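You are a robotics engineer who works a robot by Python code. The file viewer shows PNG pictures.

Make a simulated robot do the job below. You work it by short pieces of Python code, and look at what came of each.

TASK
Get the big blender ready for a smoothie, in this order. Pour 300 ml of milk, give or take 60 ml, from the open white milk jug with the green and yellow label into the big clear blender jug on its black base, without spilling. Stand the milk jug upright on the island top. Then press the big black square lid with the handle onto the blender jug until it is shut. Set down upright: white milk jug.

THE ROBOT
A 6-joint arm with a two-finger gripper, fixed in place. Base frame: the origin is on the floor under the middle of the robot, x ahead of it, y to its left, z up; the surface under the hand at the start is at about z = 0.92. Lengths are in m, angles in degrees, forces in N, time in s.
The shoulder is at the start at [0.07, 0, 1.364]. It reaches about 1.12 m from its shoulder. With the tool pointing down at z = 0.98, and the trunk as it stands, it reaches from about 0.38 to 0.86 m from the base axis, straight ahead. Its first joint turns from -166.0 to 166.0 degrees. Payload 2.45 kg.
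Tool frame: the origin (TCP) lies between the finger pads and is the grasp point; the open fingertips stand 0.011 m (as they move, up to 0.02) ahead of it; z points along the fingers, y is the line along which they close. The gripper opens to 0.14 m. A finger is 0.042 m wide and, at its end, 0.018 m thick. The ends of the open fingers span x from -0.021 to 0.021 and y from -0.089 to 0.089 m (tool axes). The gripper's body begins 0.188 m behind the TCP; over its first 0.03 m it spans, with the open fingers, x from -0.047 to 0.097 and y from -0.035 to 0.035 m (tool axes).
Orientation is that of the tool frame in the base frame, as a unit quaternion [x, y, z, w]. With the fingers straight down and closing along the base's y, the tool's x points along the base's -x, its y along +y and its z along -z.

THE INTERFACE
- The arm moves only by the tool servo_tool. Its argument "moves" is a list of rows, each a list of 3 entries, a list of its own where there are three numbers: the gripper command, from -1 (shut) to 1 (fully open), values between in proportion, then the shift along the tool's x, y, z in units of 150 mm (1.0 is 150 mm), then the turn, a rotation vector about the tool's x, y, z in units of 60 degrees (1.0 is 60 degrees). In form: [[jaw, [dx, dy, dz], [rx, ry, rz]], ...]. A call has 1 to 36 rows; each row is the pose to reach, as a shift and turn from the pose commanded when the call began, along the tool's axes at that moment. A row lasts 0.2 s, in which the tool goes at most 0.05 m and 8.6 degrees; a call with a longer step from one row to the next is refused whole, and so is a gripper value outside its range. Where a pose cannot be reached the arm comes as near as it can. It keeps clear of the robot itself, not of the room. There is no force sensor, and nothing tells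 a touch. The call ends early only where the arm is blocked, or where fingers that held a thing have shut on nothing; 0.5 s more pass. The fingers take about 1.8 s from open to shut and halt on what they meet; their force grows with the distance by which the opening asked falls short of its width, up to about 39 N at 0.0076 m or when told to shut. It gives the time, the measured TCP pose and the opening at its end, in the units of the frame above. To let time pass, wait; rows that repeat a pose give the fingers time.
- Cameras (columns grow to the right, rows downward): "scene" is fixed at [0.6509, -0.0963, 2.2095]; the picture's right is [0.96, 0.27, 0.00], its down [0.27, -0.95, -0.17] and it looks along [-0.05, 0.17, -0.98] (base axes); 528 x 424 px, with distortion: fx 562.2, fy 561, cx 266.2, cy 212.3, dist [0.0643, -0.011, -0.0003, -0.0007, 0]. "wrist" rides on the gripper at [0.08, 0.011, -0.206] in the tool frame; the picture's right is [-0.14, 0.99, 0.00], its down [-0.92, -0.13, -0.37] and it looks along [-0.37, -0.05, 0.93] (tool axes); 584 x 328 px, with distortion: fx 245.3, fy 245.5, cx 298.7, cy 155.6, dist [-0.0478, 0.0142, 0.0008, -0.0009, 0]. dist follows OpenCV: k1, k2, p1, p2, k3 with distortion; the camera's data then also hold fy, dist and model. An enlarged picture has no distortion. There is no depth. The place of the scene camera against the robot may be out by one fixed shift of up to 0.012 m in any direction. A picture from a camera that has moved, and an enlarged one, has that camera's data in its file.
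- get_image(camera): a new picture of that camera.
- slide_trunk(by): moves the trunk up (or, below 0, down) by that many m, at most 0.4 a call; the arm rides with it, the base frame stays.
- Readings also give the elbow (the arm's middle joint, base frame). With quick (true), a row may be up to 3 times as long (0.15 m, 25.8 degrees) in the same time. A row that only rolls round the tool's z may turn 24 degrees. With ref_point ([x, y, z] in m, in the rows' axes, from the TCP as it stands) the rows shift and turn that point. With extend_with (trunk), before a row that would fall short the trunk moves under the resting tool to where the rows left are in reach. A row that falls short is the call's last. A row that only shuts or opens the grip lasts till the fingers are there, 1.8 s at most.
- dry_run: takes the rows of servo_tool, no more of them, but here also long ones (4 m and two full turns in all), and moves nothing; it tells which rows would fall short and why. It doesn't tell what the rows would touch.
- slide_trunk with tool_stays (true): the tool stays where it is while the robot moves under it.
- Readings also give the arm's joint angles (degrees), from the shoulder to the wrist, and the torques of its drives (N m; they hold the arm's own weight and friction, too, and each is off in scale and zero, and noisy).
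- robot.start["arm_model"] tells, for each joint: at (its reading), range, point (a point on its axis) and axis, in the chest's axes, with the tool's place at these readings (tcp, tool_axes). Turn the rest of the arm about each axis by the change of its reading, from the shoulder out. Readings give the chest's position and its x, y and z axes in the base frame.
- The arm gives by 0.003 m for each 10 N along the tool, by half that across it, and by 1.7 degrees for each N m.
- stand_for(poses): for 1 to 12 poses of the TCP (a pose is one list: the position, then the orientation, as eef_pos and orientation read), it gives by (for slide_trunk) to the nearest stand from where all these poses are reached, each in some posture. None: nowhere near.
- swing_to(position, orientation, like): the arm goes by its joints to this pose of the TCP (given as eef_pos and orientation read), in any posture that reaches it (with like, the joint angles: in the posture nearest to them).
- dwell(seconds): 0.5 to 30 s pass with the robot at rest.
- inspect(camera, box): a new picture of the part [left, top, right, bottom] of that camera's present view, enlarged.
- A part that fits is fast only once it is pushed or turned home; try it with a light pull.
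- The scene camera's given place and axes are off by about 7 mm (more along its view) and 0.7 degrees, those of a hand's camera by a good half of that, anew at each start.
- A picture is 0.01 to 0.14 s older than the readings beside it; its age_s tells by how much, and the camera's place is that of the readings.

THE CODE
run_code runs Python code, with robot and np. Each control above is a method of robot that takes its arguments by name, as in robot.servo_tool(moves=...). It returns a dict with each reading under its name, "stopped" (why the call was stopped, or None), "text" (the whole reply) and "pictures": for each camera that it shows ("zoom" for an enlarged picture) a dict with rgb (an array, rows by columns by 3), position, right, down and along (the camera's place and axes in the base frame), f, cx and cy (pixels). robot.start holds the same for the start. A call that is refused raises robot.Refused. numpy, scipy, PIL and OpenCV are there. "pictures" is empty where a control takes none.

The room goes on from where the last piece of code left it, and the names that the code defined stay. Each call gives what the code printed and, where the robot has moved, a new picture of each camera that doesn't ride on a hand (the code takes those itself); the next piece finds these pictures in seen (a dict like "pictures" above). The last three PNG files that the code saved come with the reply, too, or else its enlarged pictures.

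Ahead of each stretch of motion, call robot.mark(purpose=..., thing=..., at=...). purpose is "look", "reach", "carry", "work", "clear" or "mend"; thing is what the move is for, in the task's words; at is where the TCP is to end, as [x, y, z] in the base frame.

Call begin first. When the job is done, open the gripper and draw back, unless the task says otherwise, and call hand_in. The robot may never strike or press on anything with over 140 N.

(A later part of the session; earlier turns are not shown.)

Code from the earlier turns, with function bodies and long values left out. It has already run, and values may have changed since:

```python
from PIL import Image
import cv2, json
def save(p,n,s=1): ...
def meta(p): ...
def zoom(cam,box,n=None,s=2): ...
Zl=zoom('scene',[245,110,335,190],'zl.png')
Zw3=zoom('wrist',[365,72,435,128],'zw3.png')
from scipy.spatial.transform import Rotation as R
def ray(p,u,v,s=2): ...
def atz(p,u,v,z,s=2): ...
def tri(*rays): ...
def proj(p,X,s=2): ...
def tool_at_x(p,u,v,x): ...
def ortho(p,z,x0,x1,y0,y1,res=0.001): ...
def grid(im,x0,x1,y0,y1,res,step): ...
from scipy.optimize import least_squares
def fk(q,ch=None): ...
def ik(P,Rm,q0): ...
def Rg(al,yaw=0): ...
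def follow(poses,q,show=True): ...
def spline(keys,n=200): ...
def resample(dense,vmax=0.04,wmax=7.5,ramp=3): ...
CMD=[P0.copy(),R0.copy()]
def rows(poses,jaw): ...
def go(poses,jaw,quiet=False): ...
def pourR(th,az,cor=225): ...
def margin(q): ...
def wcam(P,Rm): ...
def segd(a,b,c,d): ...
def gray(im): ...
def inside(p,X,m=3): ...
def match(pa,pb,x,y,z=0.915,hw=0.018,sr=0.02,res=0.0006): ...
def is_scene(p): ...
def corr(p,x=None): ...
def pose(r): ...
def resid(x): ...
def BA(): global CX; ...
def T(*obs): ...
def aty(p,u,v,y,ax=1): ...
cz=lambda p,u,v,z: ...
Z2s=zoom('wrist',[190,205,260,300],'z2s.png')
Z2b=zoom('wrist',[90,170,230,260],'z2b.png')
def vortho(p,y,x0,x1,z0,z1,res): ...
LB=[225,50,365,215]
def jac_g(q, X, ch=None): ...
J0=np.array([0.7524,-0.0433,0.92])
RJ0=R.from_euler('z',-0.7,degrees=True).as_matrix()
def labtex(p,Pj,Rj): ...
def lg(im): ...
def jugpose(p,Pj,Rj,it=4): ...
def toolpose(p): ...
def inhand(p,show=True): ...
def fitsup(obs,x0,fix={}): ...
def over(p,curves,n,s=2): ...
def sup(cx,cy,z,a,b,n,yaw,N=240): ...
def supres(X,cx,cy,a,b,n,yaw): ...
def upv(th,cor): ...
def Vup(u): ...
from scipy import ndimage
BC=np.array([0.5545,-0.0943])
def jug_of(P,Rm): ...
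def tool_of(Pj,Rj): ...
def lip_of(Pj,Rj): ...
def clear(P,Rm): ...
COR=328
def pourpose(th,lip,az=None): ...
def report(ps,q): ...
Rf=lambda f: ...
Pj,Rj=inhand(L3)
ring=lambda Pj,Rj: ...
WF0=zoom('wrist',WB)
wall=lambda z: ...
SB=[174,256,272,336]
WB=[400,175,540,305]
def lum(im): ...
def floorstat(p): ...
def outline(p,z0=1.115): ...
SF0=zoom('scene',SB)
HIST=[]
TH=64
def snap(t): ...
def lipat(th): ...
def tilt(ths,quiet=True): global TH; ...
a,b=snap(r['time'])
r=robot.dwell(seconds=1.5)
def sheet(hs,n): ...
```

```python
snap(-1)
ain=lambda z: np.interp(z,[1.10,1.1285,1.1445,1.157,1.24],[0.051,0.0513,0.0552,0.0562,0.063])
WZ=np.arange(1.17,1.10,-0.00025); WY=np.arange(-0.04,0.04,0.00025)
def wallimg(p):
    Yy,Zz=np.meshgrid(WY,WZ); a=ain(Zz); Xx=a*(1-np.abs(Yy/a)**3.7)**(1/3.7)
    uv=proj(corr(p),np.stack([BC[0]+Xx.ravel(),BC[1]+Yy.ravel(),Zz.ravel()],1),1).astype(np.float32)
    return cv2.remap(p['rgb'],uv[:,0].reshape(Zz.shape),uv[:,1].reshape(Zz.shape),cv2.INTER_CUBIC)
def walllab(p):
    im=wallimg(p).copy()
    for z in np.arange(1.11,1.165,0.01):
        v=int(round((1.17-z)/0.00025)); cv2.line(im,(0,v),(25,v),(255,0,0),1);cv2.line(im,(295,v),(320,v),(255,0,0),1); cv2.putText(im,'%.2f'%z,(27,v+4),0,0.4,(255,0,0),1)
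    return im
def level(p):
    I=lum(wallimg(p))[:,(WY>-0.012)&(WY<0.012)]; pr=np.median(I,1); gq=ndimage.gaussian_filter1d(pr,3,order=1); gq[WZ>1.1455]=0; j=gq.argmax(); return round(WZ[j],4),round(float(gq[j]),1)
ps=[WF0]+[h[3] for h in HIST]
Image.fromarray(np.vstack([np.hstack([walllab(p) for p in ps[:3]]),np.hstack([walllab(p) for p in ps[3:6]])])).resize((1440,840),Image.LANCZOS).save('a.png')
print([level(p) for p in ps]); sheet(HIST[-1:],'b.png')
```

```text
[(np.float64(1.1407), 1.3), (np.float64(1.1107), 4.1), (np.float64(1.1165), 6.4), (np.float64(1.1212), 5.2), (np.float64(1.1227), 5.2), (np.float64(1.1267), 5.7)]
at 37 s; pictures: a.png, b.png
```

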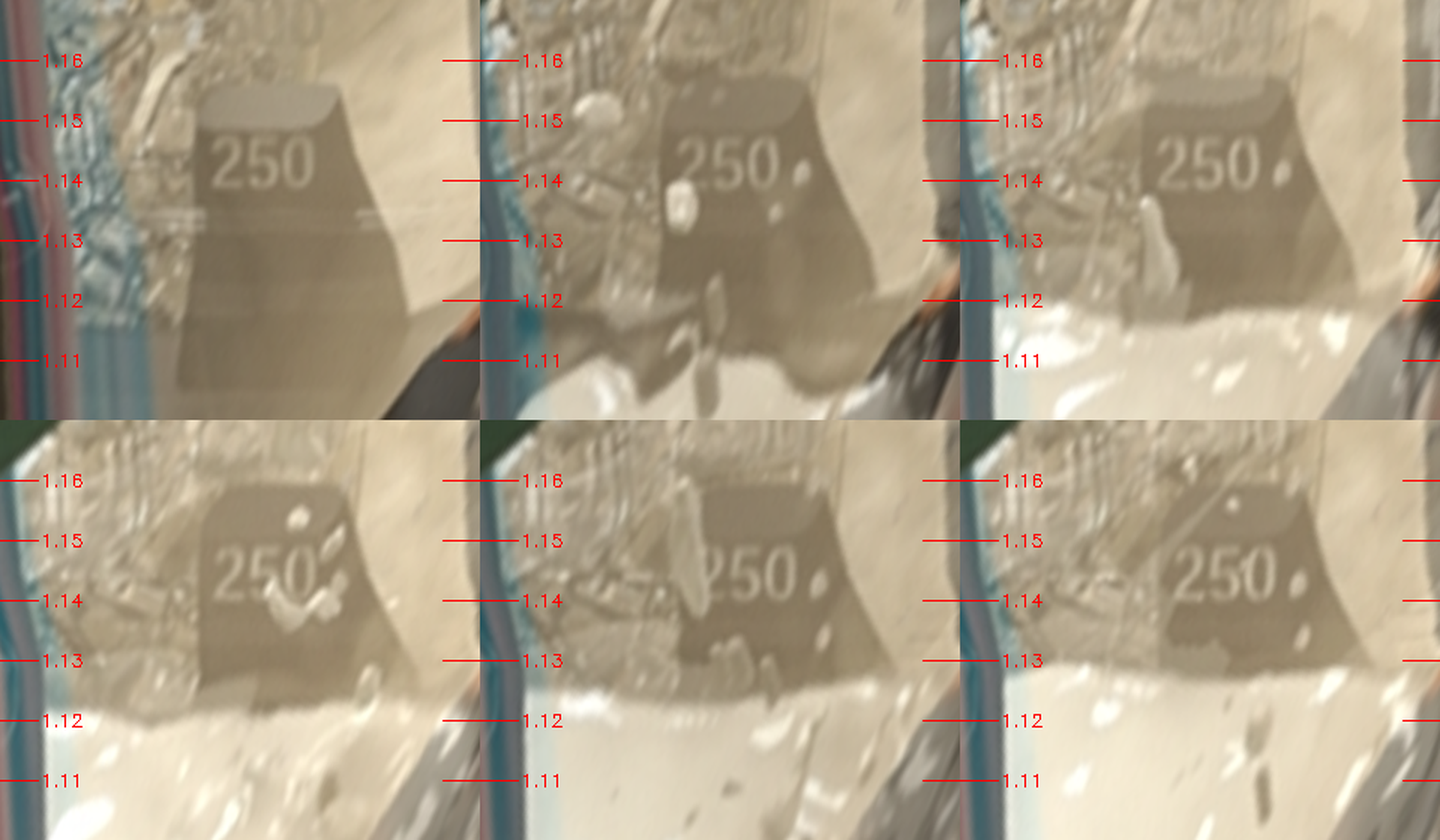

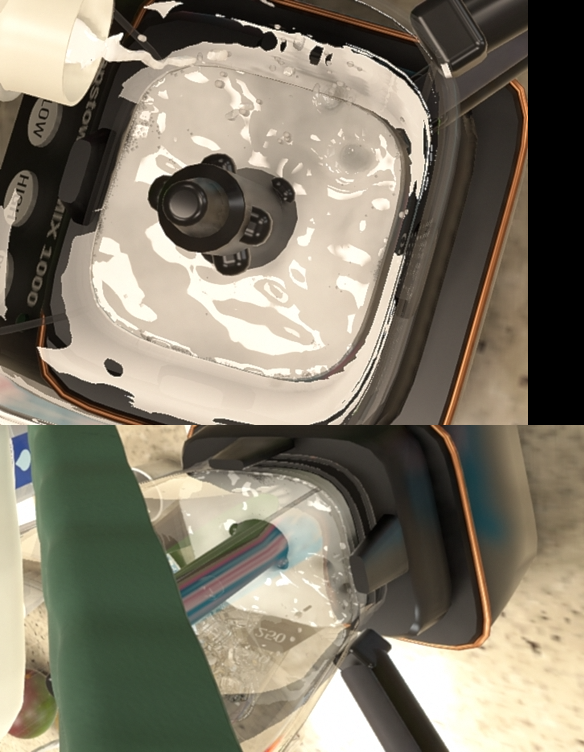

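```python
def level(p):
    I=lum(wallimg(p))[:,(WY>-0.006)&(WY<0.016)]; pr=np.median(I,1); gq=ndimage.gaussian_filter1d(pr,3,order=1); gq[(WZ>1.156)|(WZ<1.123)]=0; j=gq.argmax(); return float(round(WZ[j],4)),round(float(gq[j]),1)
PS=[zoom('wrist',WB)]; print(level(PS[-1]))
r=tilt(list(np.linspace(83.2,86.0,7)[1:]),False); t0=r['time']; lv=[]
while True:
    PS.append(zoom('wrist',WB)); l=level(PS[-1]); lv.append(l[0]); print(r['time'],l)
    if len(lv)>1 and lv[-1]>=1.1435 and lv[-2]>=1.141:
        r=tilt([85,83.3,81.5,80.3,80],False); break
    if r['time']-t0>4: break
    r=robot.dwell(seconds=0.6)
snap(r['time']); PS.append(HIST[-1][3]); print(level(PS[-1]))
def wsheet(ps,n):
    ims=[walllab(p) for p in ps]
    while len(ims)%3: ims.append(ims[0]*0)
    im=np.vstack([np.hstack(ims[i:i+3]) for i in range(0,len(ims),3)]); Image.fromarray(im).resize((1440,int(im.shape[0]*1.5)),Image.LANCZOS).save(n)
wsheet(PS[:1]+PS[-5:],'a.png'); sheet(HIST[-1:],'b.png')
```

```text
(1.1295, 4.6)
t 42.3 stopped None pos [0.3767, -0.0634, 1.4133] dpos [ 0.0005 -0.0012 -0.0018] drot [0.12 0.13 0.19] gap 0.1041 
 q [-24.1, 11.2, 0.0, 113.4, -35.8, 103.5, 46.0] tau [-0.58, -17.49, -1.25, -13.55, -2.56, 2.48, 0.23] chest [0.0404, -0.0003, 1.3645] []
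42.3 (1.1285, 4.7)
43.2 (1.1322, 5.8)
44.0 (1.133, 4.6)
44.8 (1.1367, 5.4)
45.7 (1.1375, 6.7)
46.5 (1.138, 7.4)
(1.1385, 7.2)
at 47 s; pictures: scene, a.png, b.png
```

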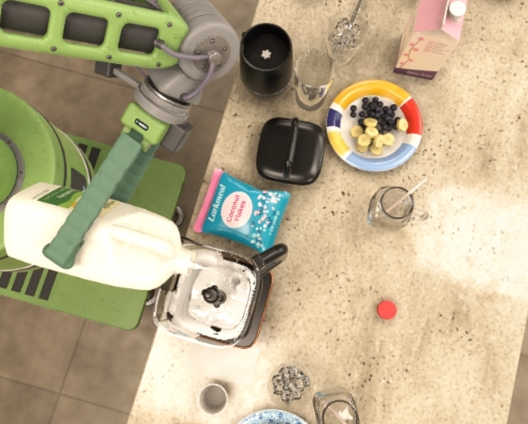

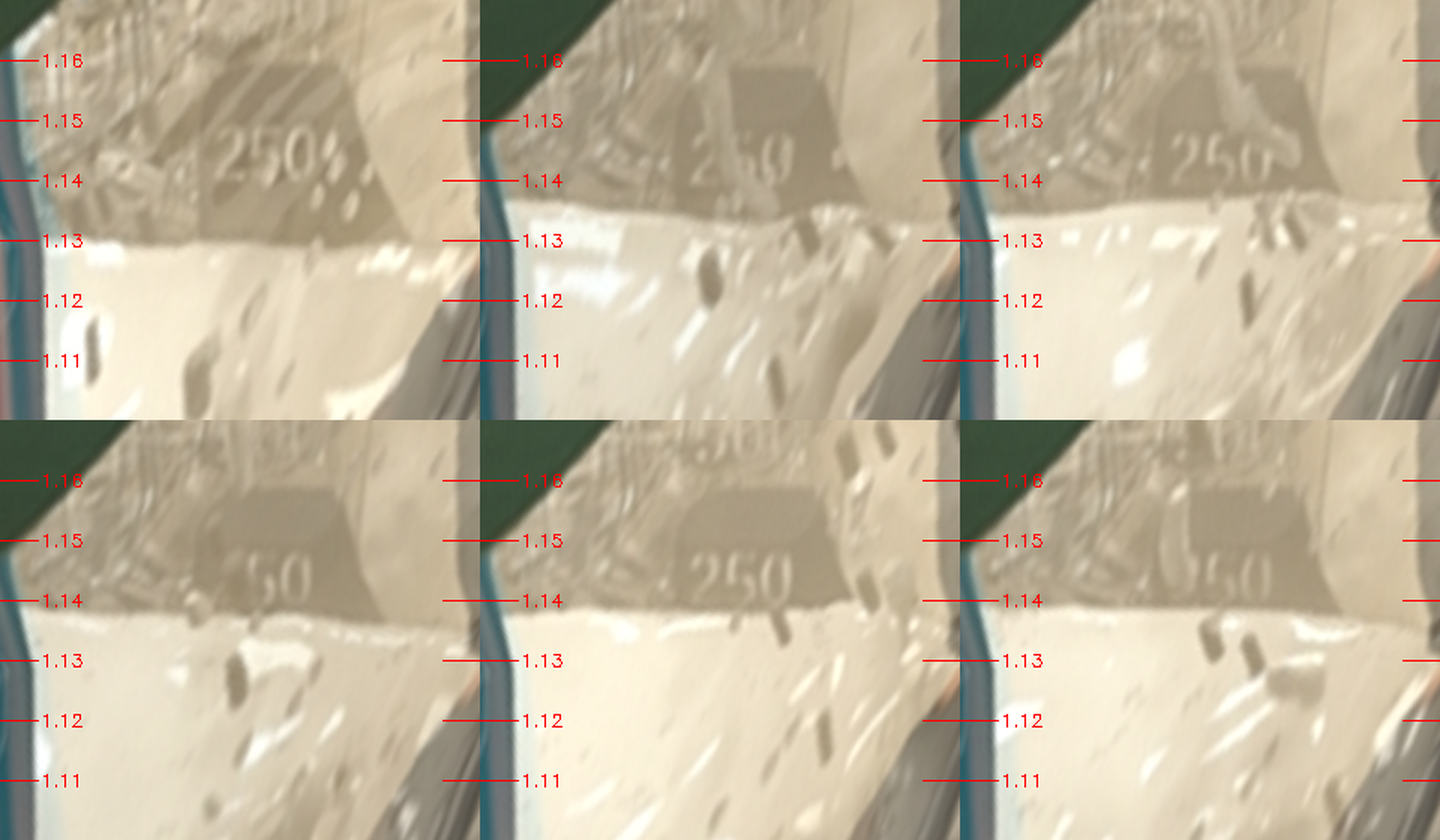

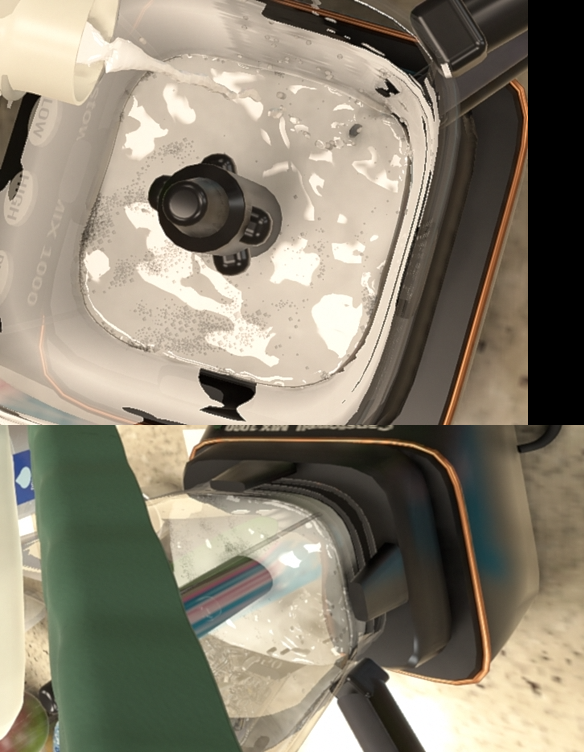

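```python
PS=[zoom('wrist',WB)]; l=level(PS[-1]); print(l); lv=[l[0]]
if l[0]<1.1435:
    d=float(np.clip((1.1465-l[0])/0.005,0.5,1.2)); r=tilt(list(86+d*np.array([.33,.67,1])),False)
t0=r['time']
while True:
    PS.append(zoom('wrist',WB)); l=level(PS[-1]); lv.append(l[0]); print(r['time'],TH,l)
    if (lv[-1]>=1.1442 and lv[-2]>=1.143) or r['time']-t0>7:
        THMAX=TH; r=tilt([TH-1,TH-2.8,TH-4.6,TH-6,TH-6.6],False); break
    r=robot.dwell(seconds=0.6)
snap(r['time']); PS.append(HIST[-1][3]); print(level(PS[-1]))
wsheet(PS[:1]+PS[-5:],'a.png'); sheet(HIST[-1:],'b.png')
```

```text
(1.1422, 8.7)
t 52.1 stopped None pos [0.3763, -0.062, 1.417] dpos [0.     0.0002 0.0004] drot [-0.1  -0.17  0.18] gap 0.1041 
 q [-24.0, 11.4, 0.0, 112.9, -35.9, 104.2, 45.4] tau [-1.95, -16.94, -1.17, -12.15, -2.21, 2.31, 0.24] chest [0.0401, -0.0003, 1.3645] []
52.1 86.86 (1.1432, 6.7)
53.0 86.86 (1.1442, 7.4)
t 54.6 stopped None pos [0.3753, -0.0618, 1.4056] dpos [-0.0011  0.0004 -0.0001] drot [ 0.19 -0.18  0.29] gap 0.1041 
 q [-25.0, 8.8, 0.0, 115.9, -36.2, 100.1, 51.2] tau [-0.7, -16.3, -0.94, -13.03, -2.2, 2.07, 0.04] chest [0.0405, 0.0001, 1.3635] []
(1.143, 6.1)
at 55 s; pictures: scene, a.png, b.png
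```

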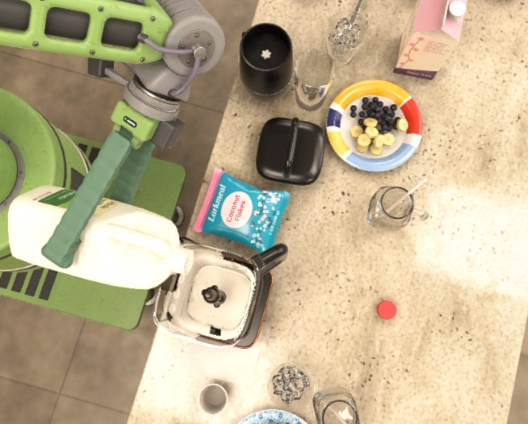

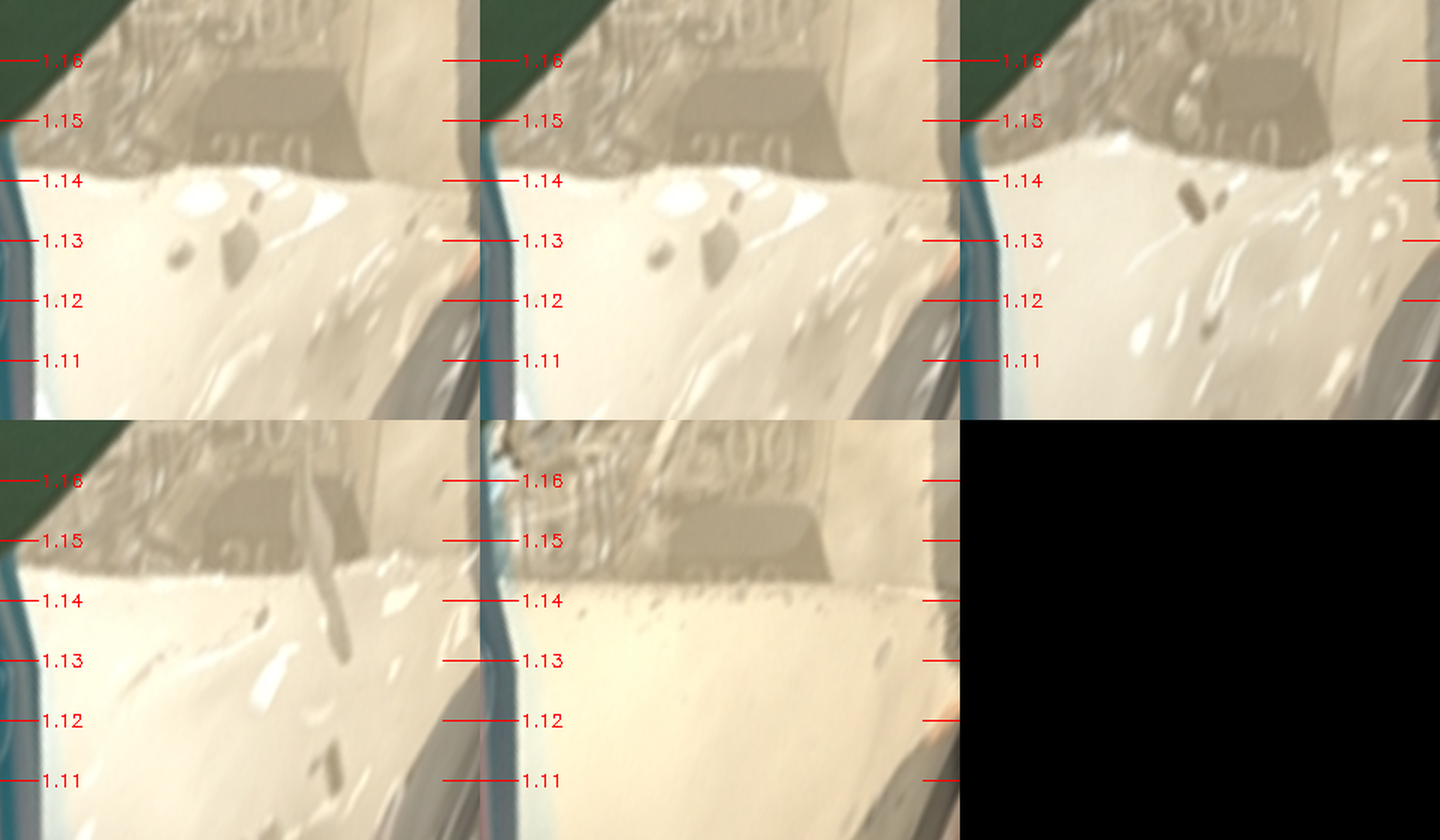

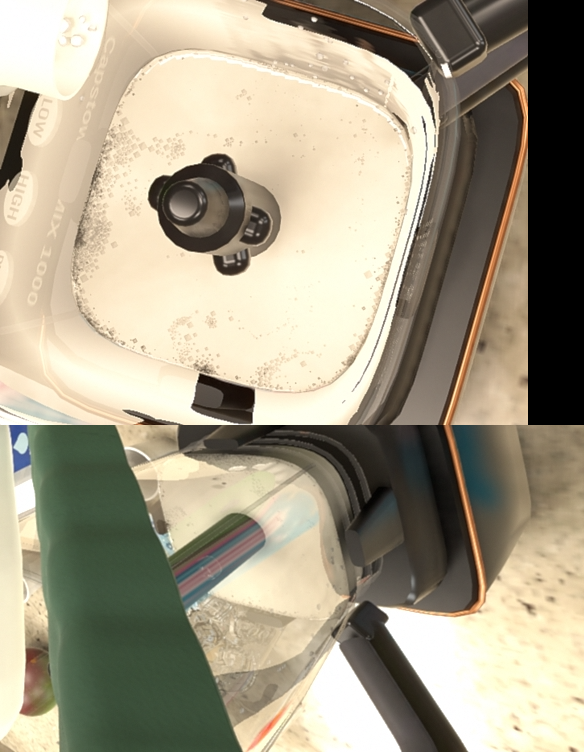

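```python
a,b=snap(-1); print(level(b)); WE=zoom('wrist',[420,190,515,275]); save(a,'a.png',2); save(WE,'b.png',2)
Image.fromarray(np.hstack([walllab(HIST[1][3]),walllab(WE)])).resize((1280,560),Image.LANCZOS).save('c.png')
L4=zoom('wrist',LB); Pj,Rj=inhand(L4)
```

```text
(1.143, 5.8)
cc 0.971 turn in hand [-0.07  7.95 -0.03] pivot xz [-0.0091 -0.0254] bottom [ 0.281  -0.0611  1.3893] up [0.9848 0.0051 0.1737] mouth [ 0.5287 -0.0598  1.433 ]
at 56 s; pictures: a.png, b.png, c.png
```

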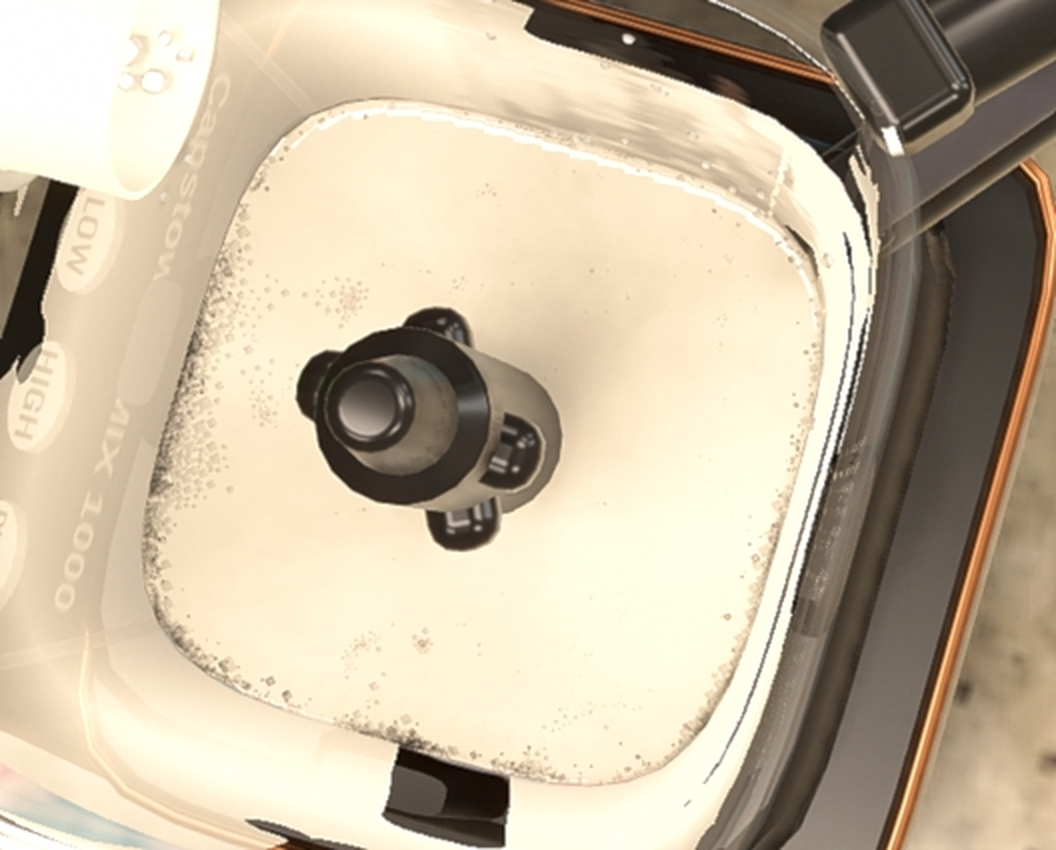

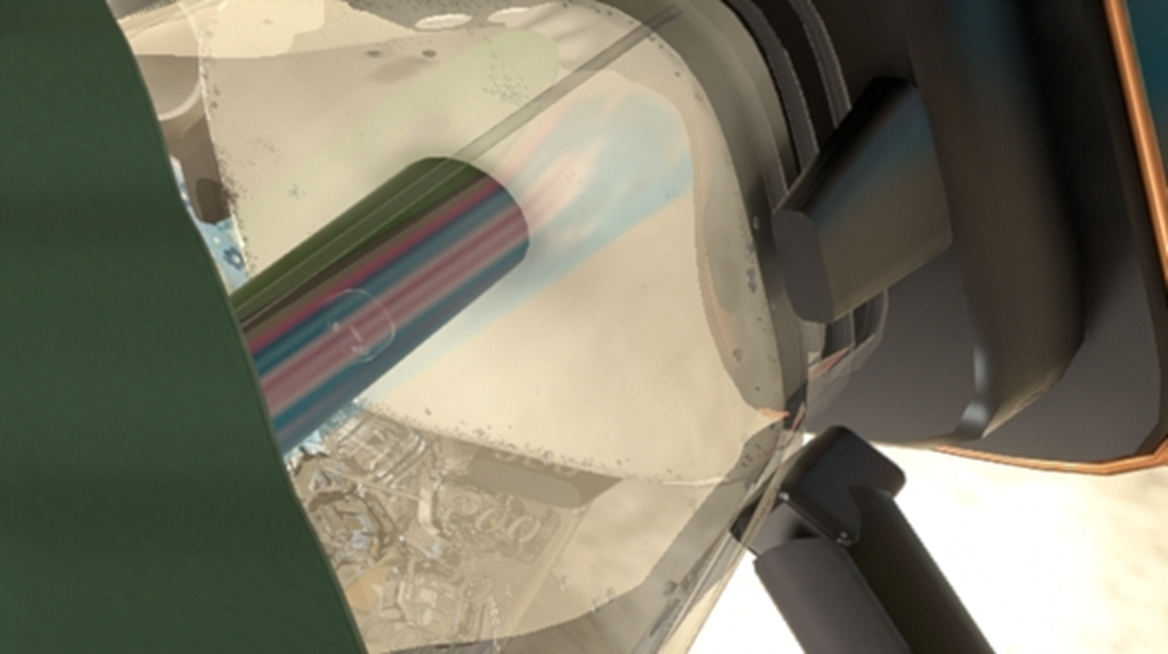

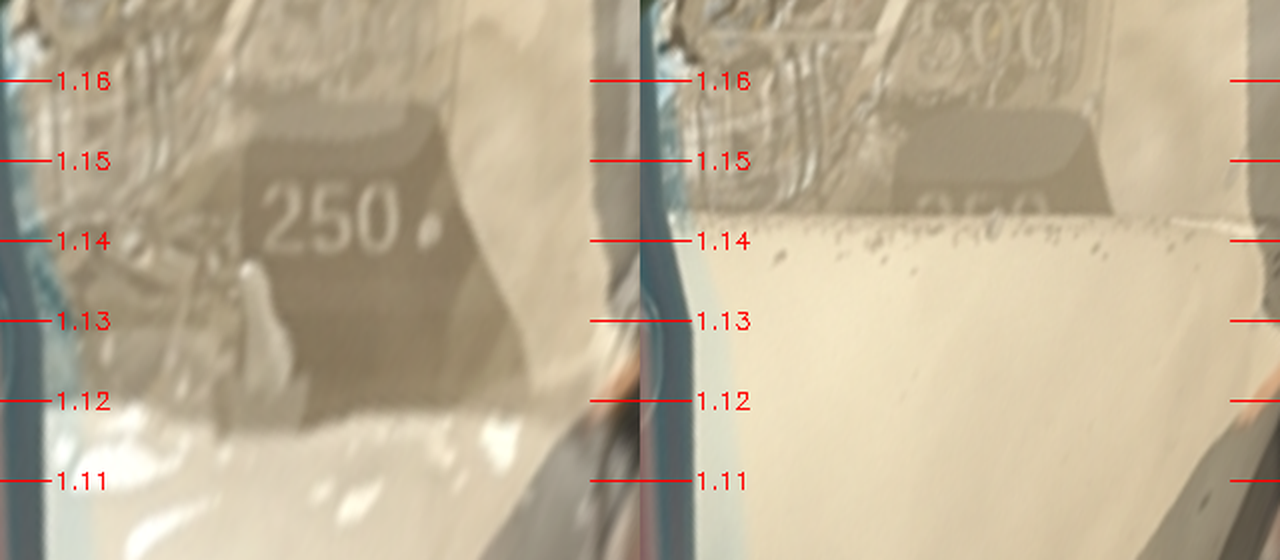

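```python
mobs=[(a,[(142,555),(158,450),(200,300),(245,190),(300,123),(380,98),(500,115),(640,155),(750,205),(810,270),(823,340),(806,450),(772,570),(730,690),(675,762),(590,785),(450,757),(320,724),(210,683),(155,620)]),
 (WE,[(197,60),(207,140),(232,230),(380,412),(480,444),(600,474),(700,485),(786,400),(768,290),(735,170),(690,70),(640,22)])]
MK=fitsup(mobs,[*BC,1.143,.055,.055,3.7,0])
zs=np.array([1.1627,1.1838,1.2037,1.2226,1.240]); vs=np.array([500,750,1000,1250,1500])
# the 500 line and the 250 figure in this same picture
print('500 line',aty(WE,395,490,0.6152,0),aty(WE,440,502,0.6152,0))
from math import gamma
af=4*gamma(1+1/MK[5])**2/gamma(1+2/MK[5]); print('area',af*MK[3]*MK[4]*1e6)
zz=np.linspace(MK[2],1.1627,50); print('by scale',500-np.trapezoid(af*np.interp(zz,[MK[2],1.173],[(MK[3]+MK[4])/2,.0568])**2,zz)*1e6)
for zf in (1.112,1.1154):
    zz=np.linspace(zf,MK[2],50); v=np.trapezoid(af*ain(zz)**2,zz)*1e6; print('from floor',zf,v,'less column',v-np.pi*.0185**2*(MK[2]-zf)*1e6)
over(WE,[sup(*MK,N=80)],'a.png')
h=HIST[1]; save(h[3],'b.png',2); save(h[2],'c.png',2)
print(Vup(upv(80.2,COR))-Vup(upv(86.3,COR)))
```

```text
fit [ 0.5544 -0.0944  1.1452  0.0541  0.0546  3.7874  0.2722] rms 0.00051
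500 line [ 0.6152 -0.1146  1.1595] [ 0.6152 -0.105   1.1594]
area 10868.849354679305
by scale 303.95076162606847
from floor 1.112 333.8013523321687 less column 298.14043491348343
from floor 1.1154 301.06896091952615 less column 269.0637577921905
357.67200000000014
at 56 s; pictures: a.png, b.png, c.png
```

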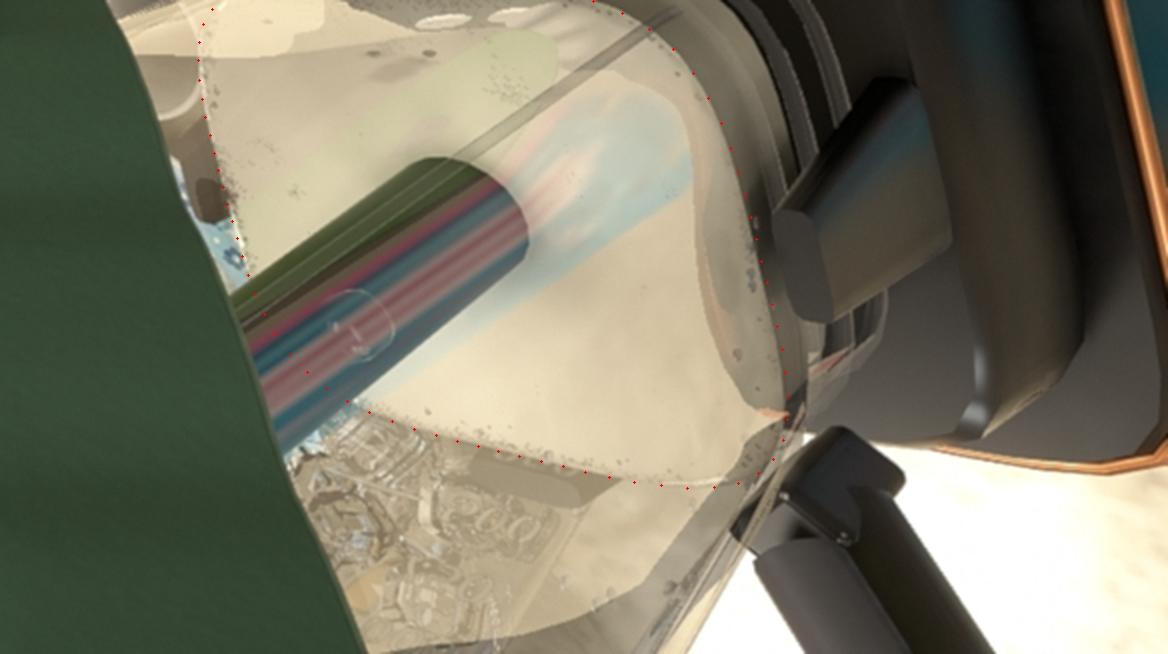

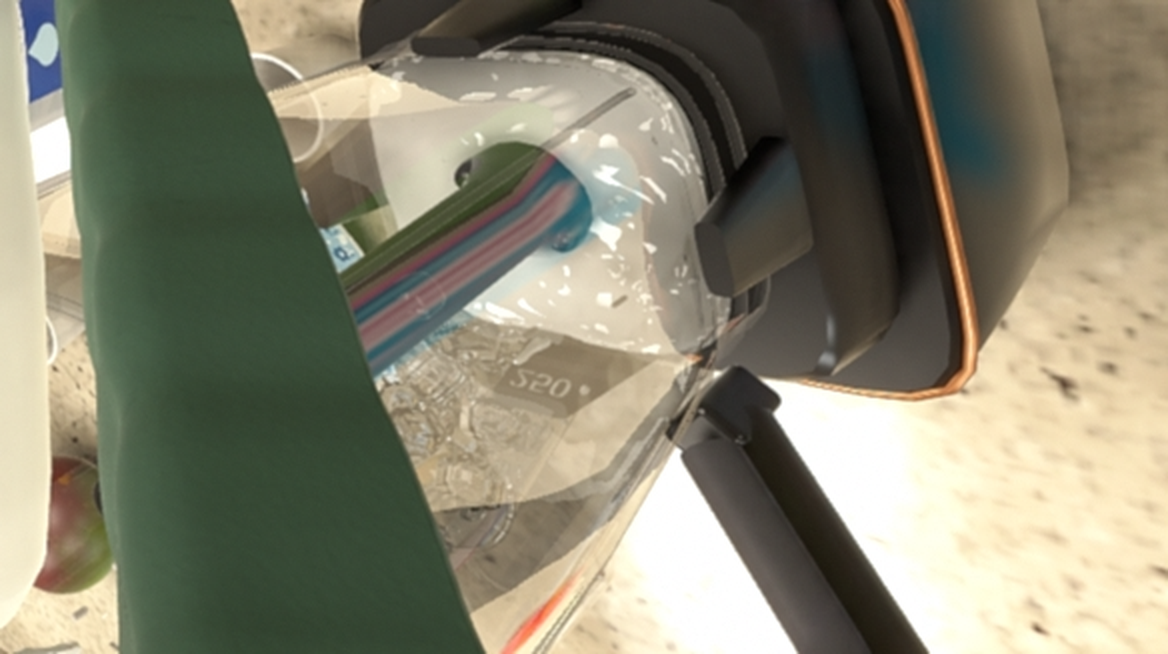

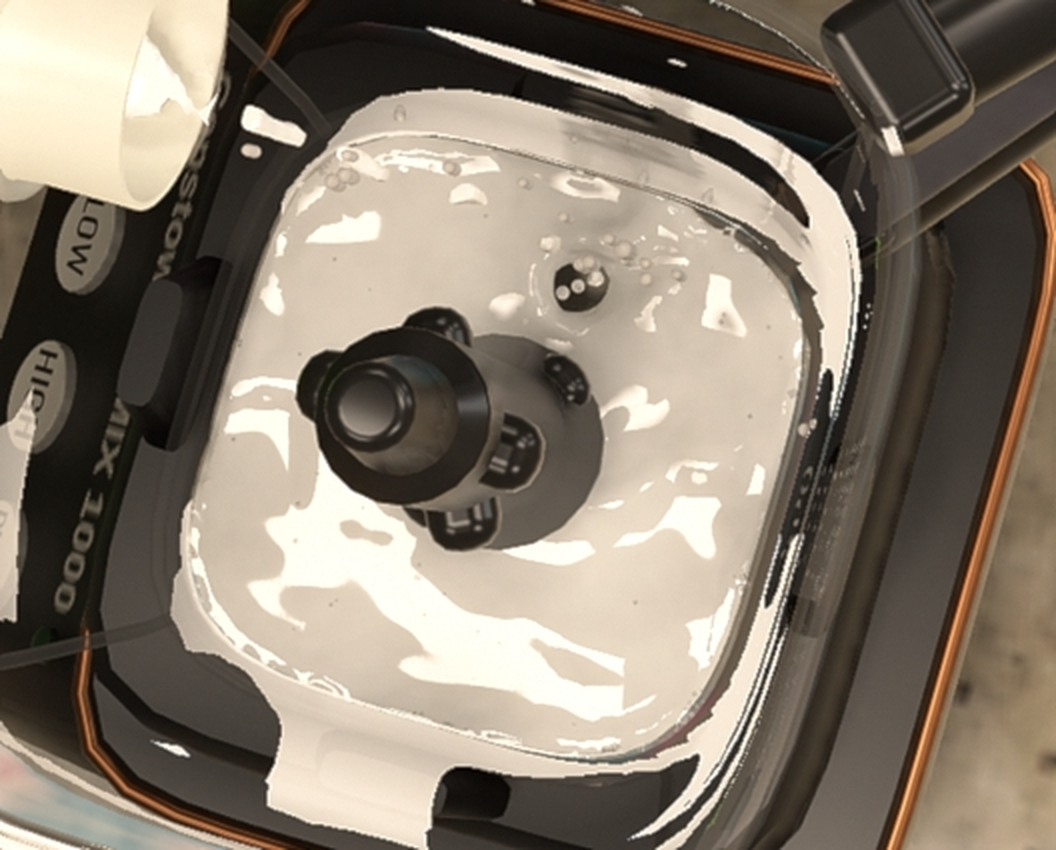

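```python
Rup=R.from_euler('x',1.5,degrees=True).as_matrix()@RJ0
Eh=tool_of(J0+[0,0.003,0.016],Rup)
E64=pourpose(64,[0.519,-0.061,1.452])
keys=[tuple(CMD),pourpose(72,lipat(72)+[0,0,0.003]),E64,(np.array([0.42,0.025,1.374]),Rf(0.7)),(np.array([0.53,0.10,1.315]),Rf(0.33)),(np.array([0.68,0.115,1.25]),Rf(0.08)),(np.array([0.766,0.03,1.16]),Rg(29)),(np.array([0.757,-0.035,1.075]),Rg(25.5,-0.5)),Eh]
p5=resample(spline(keys,400),vmax=0.03,wmax=5,ramp=4); print(len(p5)); cl=np.array([clear(*p) for p in p5]); print(cl.T.round(3))
dr=robot.dry_run(moves=rows(p5,-1))['text']; print(dr)
assert cl.min()>0.012 and len(p5)<=36 and 'every row' in dr
robot.mark(purpose='carry',thing='white milk jug',at=(Eh[0]-[0,0,0.016]).tolist())
r=go(p5,-1.0)
L5=zoom('wrist',LB); Pj,Rj=inhand(L5)
W5=robot.get_image(camera='wrist')['pictures']['wrist']; save(W5,'w5.png',2)
```

```text
32
[[0.016 0.018 0.022 0.029 0.034 0.033 0.029 0.027 0.029 0.033 0.04  0.048 0.055 0.06  0.052 0.041 0.039 0.038 0.038 0.042 0.045 0.049 0.049 0.051
  0.054 0.054 0.051 0.049 0.046 0.046 0.045 0.046]
 [0.078 0.076 0.073 0.07  0.066 0.058 0.053 0.055 0.06  0.067 0.077 0.089 0.092 0.088 0.08  0.076 0.079 0.09  0.088 0.078 0.068 0.054 0.04  0.034
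  0.026 0.022 0.025 0.028 0.033 0.031 0.028 0.028]]
every row is in reach
t 62.6 stopped None pos [0.7527, -0.0462, 1.031] dpos [ 0.0007 -0.0024 -0.0003] drot [ 0.35  0.15 -0.15] gap 0.1041 
 q [-19.6, 80.3, 0.0, 51.6, -58.1, 87.3, 135.6] tau [-0.73, -35.15, -0.9, -12.42, -2.92, 1.97, 0.07] chest [0.0397, 0.0002, 1.3637] []
cc 0.990 turn in hand [-0.1   8.22 -0.04] pivot xz [-0.0066 -0.0246] bottom [ 0.7525 -0.0403  0.9345] up [ 0.0013 -0.0384  0.9993] mouth [ 0.7528 -0.05    1.1859]
at 63 s; pictures: scene, w5.png
```

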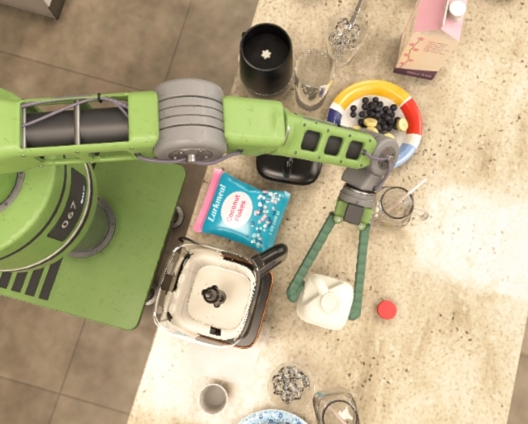

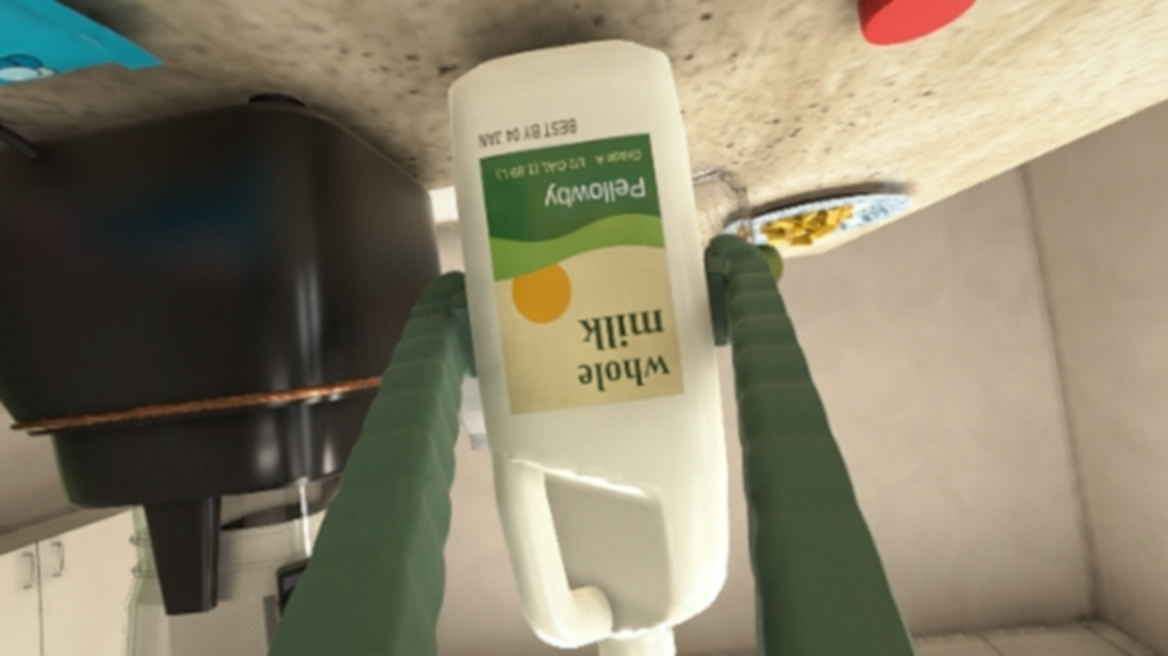

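```python
Ed=tool_of(J0+[0,0,-0.001],RJ0)
r=go(resample(spline([tuple(CMD),Ed]),vmax=0.006,wmax=2,ramp=2),-1.0)
L6=zoom('wrist',LB); Pj,Rj=inhand(L6)
lobs=[(Zl,[(163,560),(172,440),(200,290),(235,185),(290,108),(380,78),(500,88),(700,118),(790,142),(860,185),(900,255),(904,340),(888,480),(858,645),(820,735),(770,785),(670,810),(520,797),(380,769),(260,738),(190,680)]),
 (Zw3,[(274,275),(285,215),(330,165),(420,128),(540,94),(660,75),(730,88),(775,135),(792,220),(802,420),(790,500),(740,545),(640,581),(282,400),(298,520)])]
LD=fitsup(lobs,[0.598,0.275,0.94,0.076,0.076,3.7,7])
over(Zl,[sup(*LD,N=80)],'a.png');over(Zw3,[sup(*LD,N=80)],'b.png')
def plane(p,a,b):
    o,d1=ray(corr(p),*a);_,d2=ray(corr(p),*b);n=np.cross(d1,d2);n/=np.linalg.norm(n);return n,n@o
# handle bar centre line: scene (x) and wrist views
n1,c1=plane(Zl,(573,210),(511,550))
for uv in [(500,430),(620,400),(740,368)]:
    o,d=ray(corr(Zw3),*uv); print('bar',o+d*(c1-n1@o)/(n1@d))
print('far end',T((Zl,(587,116)),(Zw3,(803,338))),'feet',T((Zl,(492,682)),(Zw3,(371,414))),cz(Zw3,756,320,0.95))
print('width',np.linalg.norm(cz(Zl,497,380,.99)-cz(Zl,583,394,.99)))
```

```text
t 63.7 stopped None pos [0.7519, -0.046, 1.0145] dpos [-0.0001 -0.002  -0.    ] drot [-0.15 -0.08  0.23] gap 0.1041 
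 q [-20.0, 83.9, 0.0, 48.3, -59.6, 88.8, 136.1] tau [-1.12, -33.55, -1.69, -12.48, -2.48, 1.45, 0.15] chest [0.0396, 0.0001, 1.3637] []
cc 0.992 turn in hand [ 0.    8.29 -0.  ] pivot xz [-0.0071 -0.0248] bottom [ 0.7531 -0.0437  0.9188] up [-0.0033 -0.0018  1.    ] mouth [ 0.7523 -0.0441  1.1703]
fit [0.6004 0.2671 0.9493 0.0768 0.078  3.9087 5.7091] rms 0.00083
bar [0.6042 0.2312 1.0158]
bar [0.6009 0.2658 1.0136]
bar [0.5976 0.3012 1.0094]
far end (array([0.5946, 0.3245, 0.9965]), [0.0002, 0.0002]) feet (array([0.6064, 0.21  , 0.965 ]), [0.0009, 0.0009]) [0.5975 0.332  0.95  ]
width 0.01819978061566671
at 64 s; pictures: scene, a.png, b.png
```

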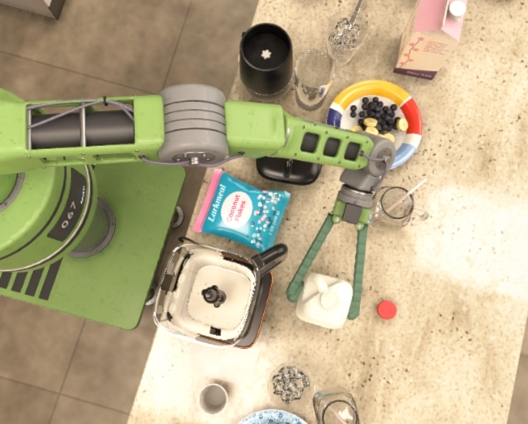

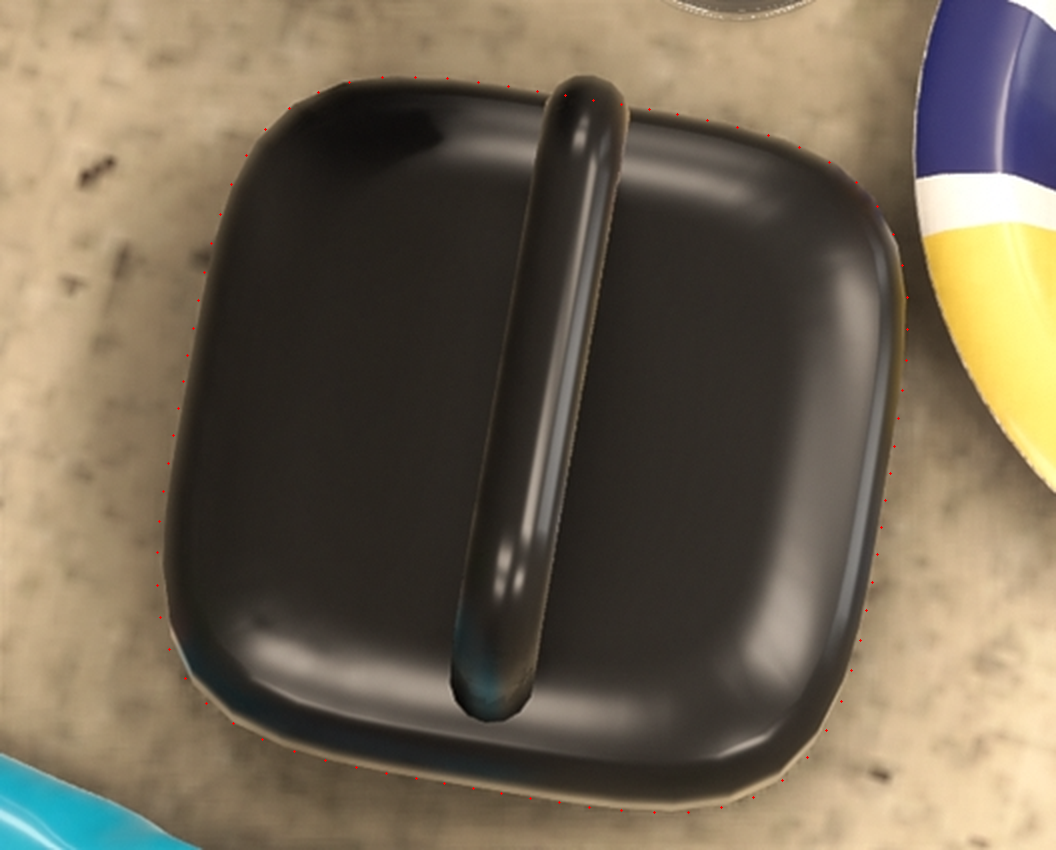

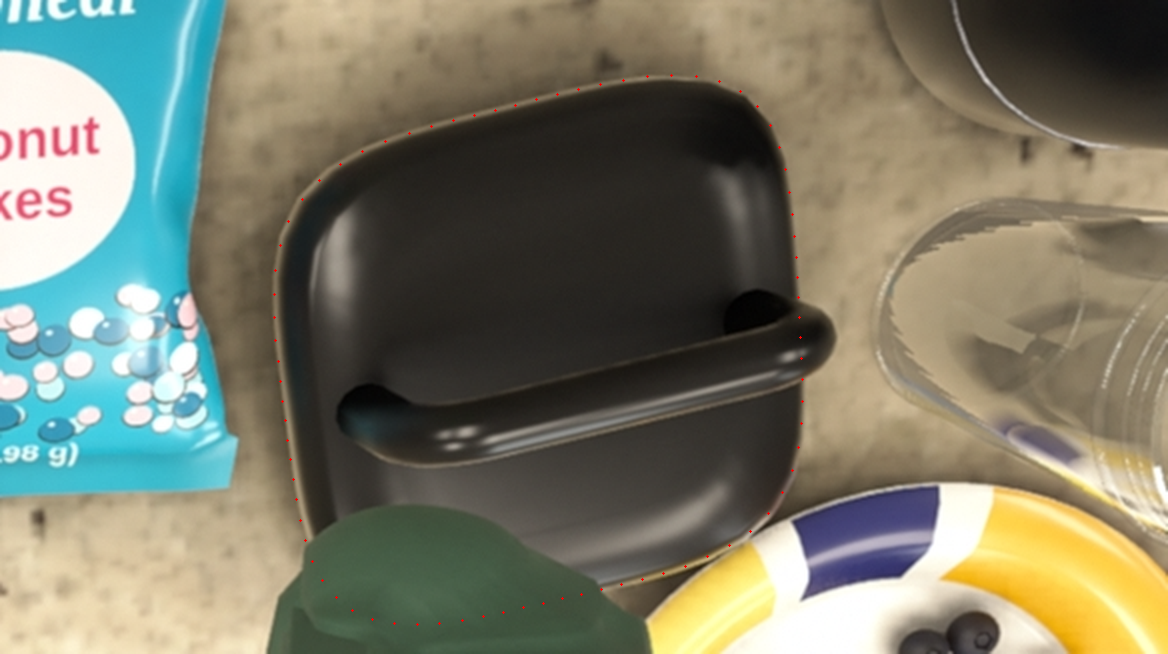

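```python
robot.mark(purpose='clear',thing='white milk jug',at=[0.755,0.04,1.06])
r=go([tuple(CMD)],0.9)
LY=5.6; LC=np.array([0.6006,0.267])
keys=[tuple(CMD),(np.array([0.754,0.04,1.055]),Rg(30)),(np.array([0.735,0.12,1.095]),Rg(50)),(np.array([0.65,0.23,1.10]),Rg(78,4)),(np.r_[LC,1.07],Rg(90,LY))]
p6=resample(spline(keys),vmax=0.036,wmax=7); print(len(p6))
jw=np.interp([p[0][1] for p in p6],[0.04,0.22],[0.9,-0.15])
robot.mark(purpose='reach',thing='big black square lid',at=[*LC,1.008])
r=go(p6,jw)
W6=robot.get_image(camera='wrist')['pictures']['wrist']; save(W6,'w6.png',2)
Z6=zoom('wrist',[195,50,405,230],'z6.png')
Zb2=zoom('scene',[140,225,370,365],'zb2.png')
```

```text
t 64.7 stopped None pos [0.7526, -0.0464, 1.0147] dpos [ 0.0006 -0.0024  0.0002] drot [-0.15 -0.08  0.23] gap 0.133 
 q [-20.0, 84.2, 0.0, 48.0, -59.6, 88.8, 136.0] tau [-0.88, -30.81, -1.45, -11.1, -1.22, 0.86, 0.12] chest [0.0392, 0.0002, 1.3637] []
14
t 67.9 stopped None pos [0.6001, 0.2679, 1.0691] dpos [-0.0005  0.0009 -0.0009] drot [-0.16 -0.01  0.24] gap 0.0592 
 q [-26.9, 41.9, 0.0, 96.0, -0.1, 42.2, 111.1] tau [-1.02, -24.62, -1.55, -10.98, -0.01, 0.22, 0.14] chest [0.0393, 0.0001, 1.3637] []
at 68 s; pictures: scene, w6.png, z6.png, zb2.png
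```

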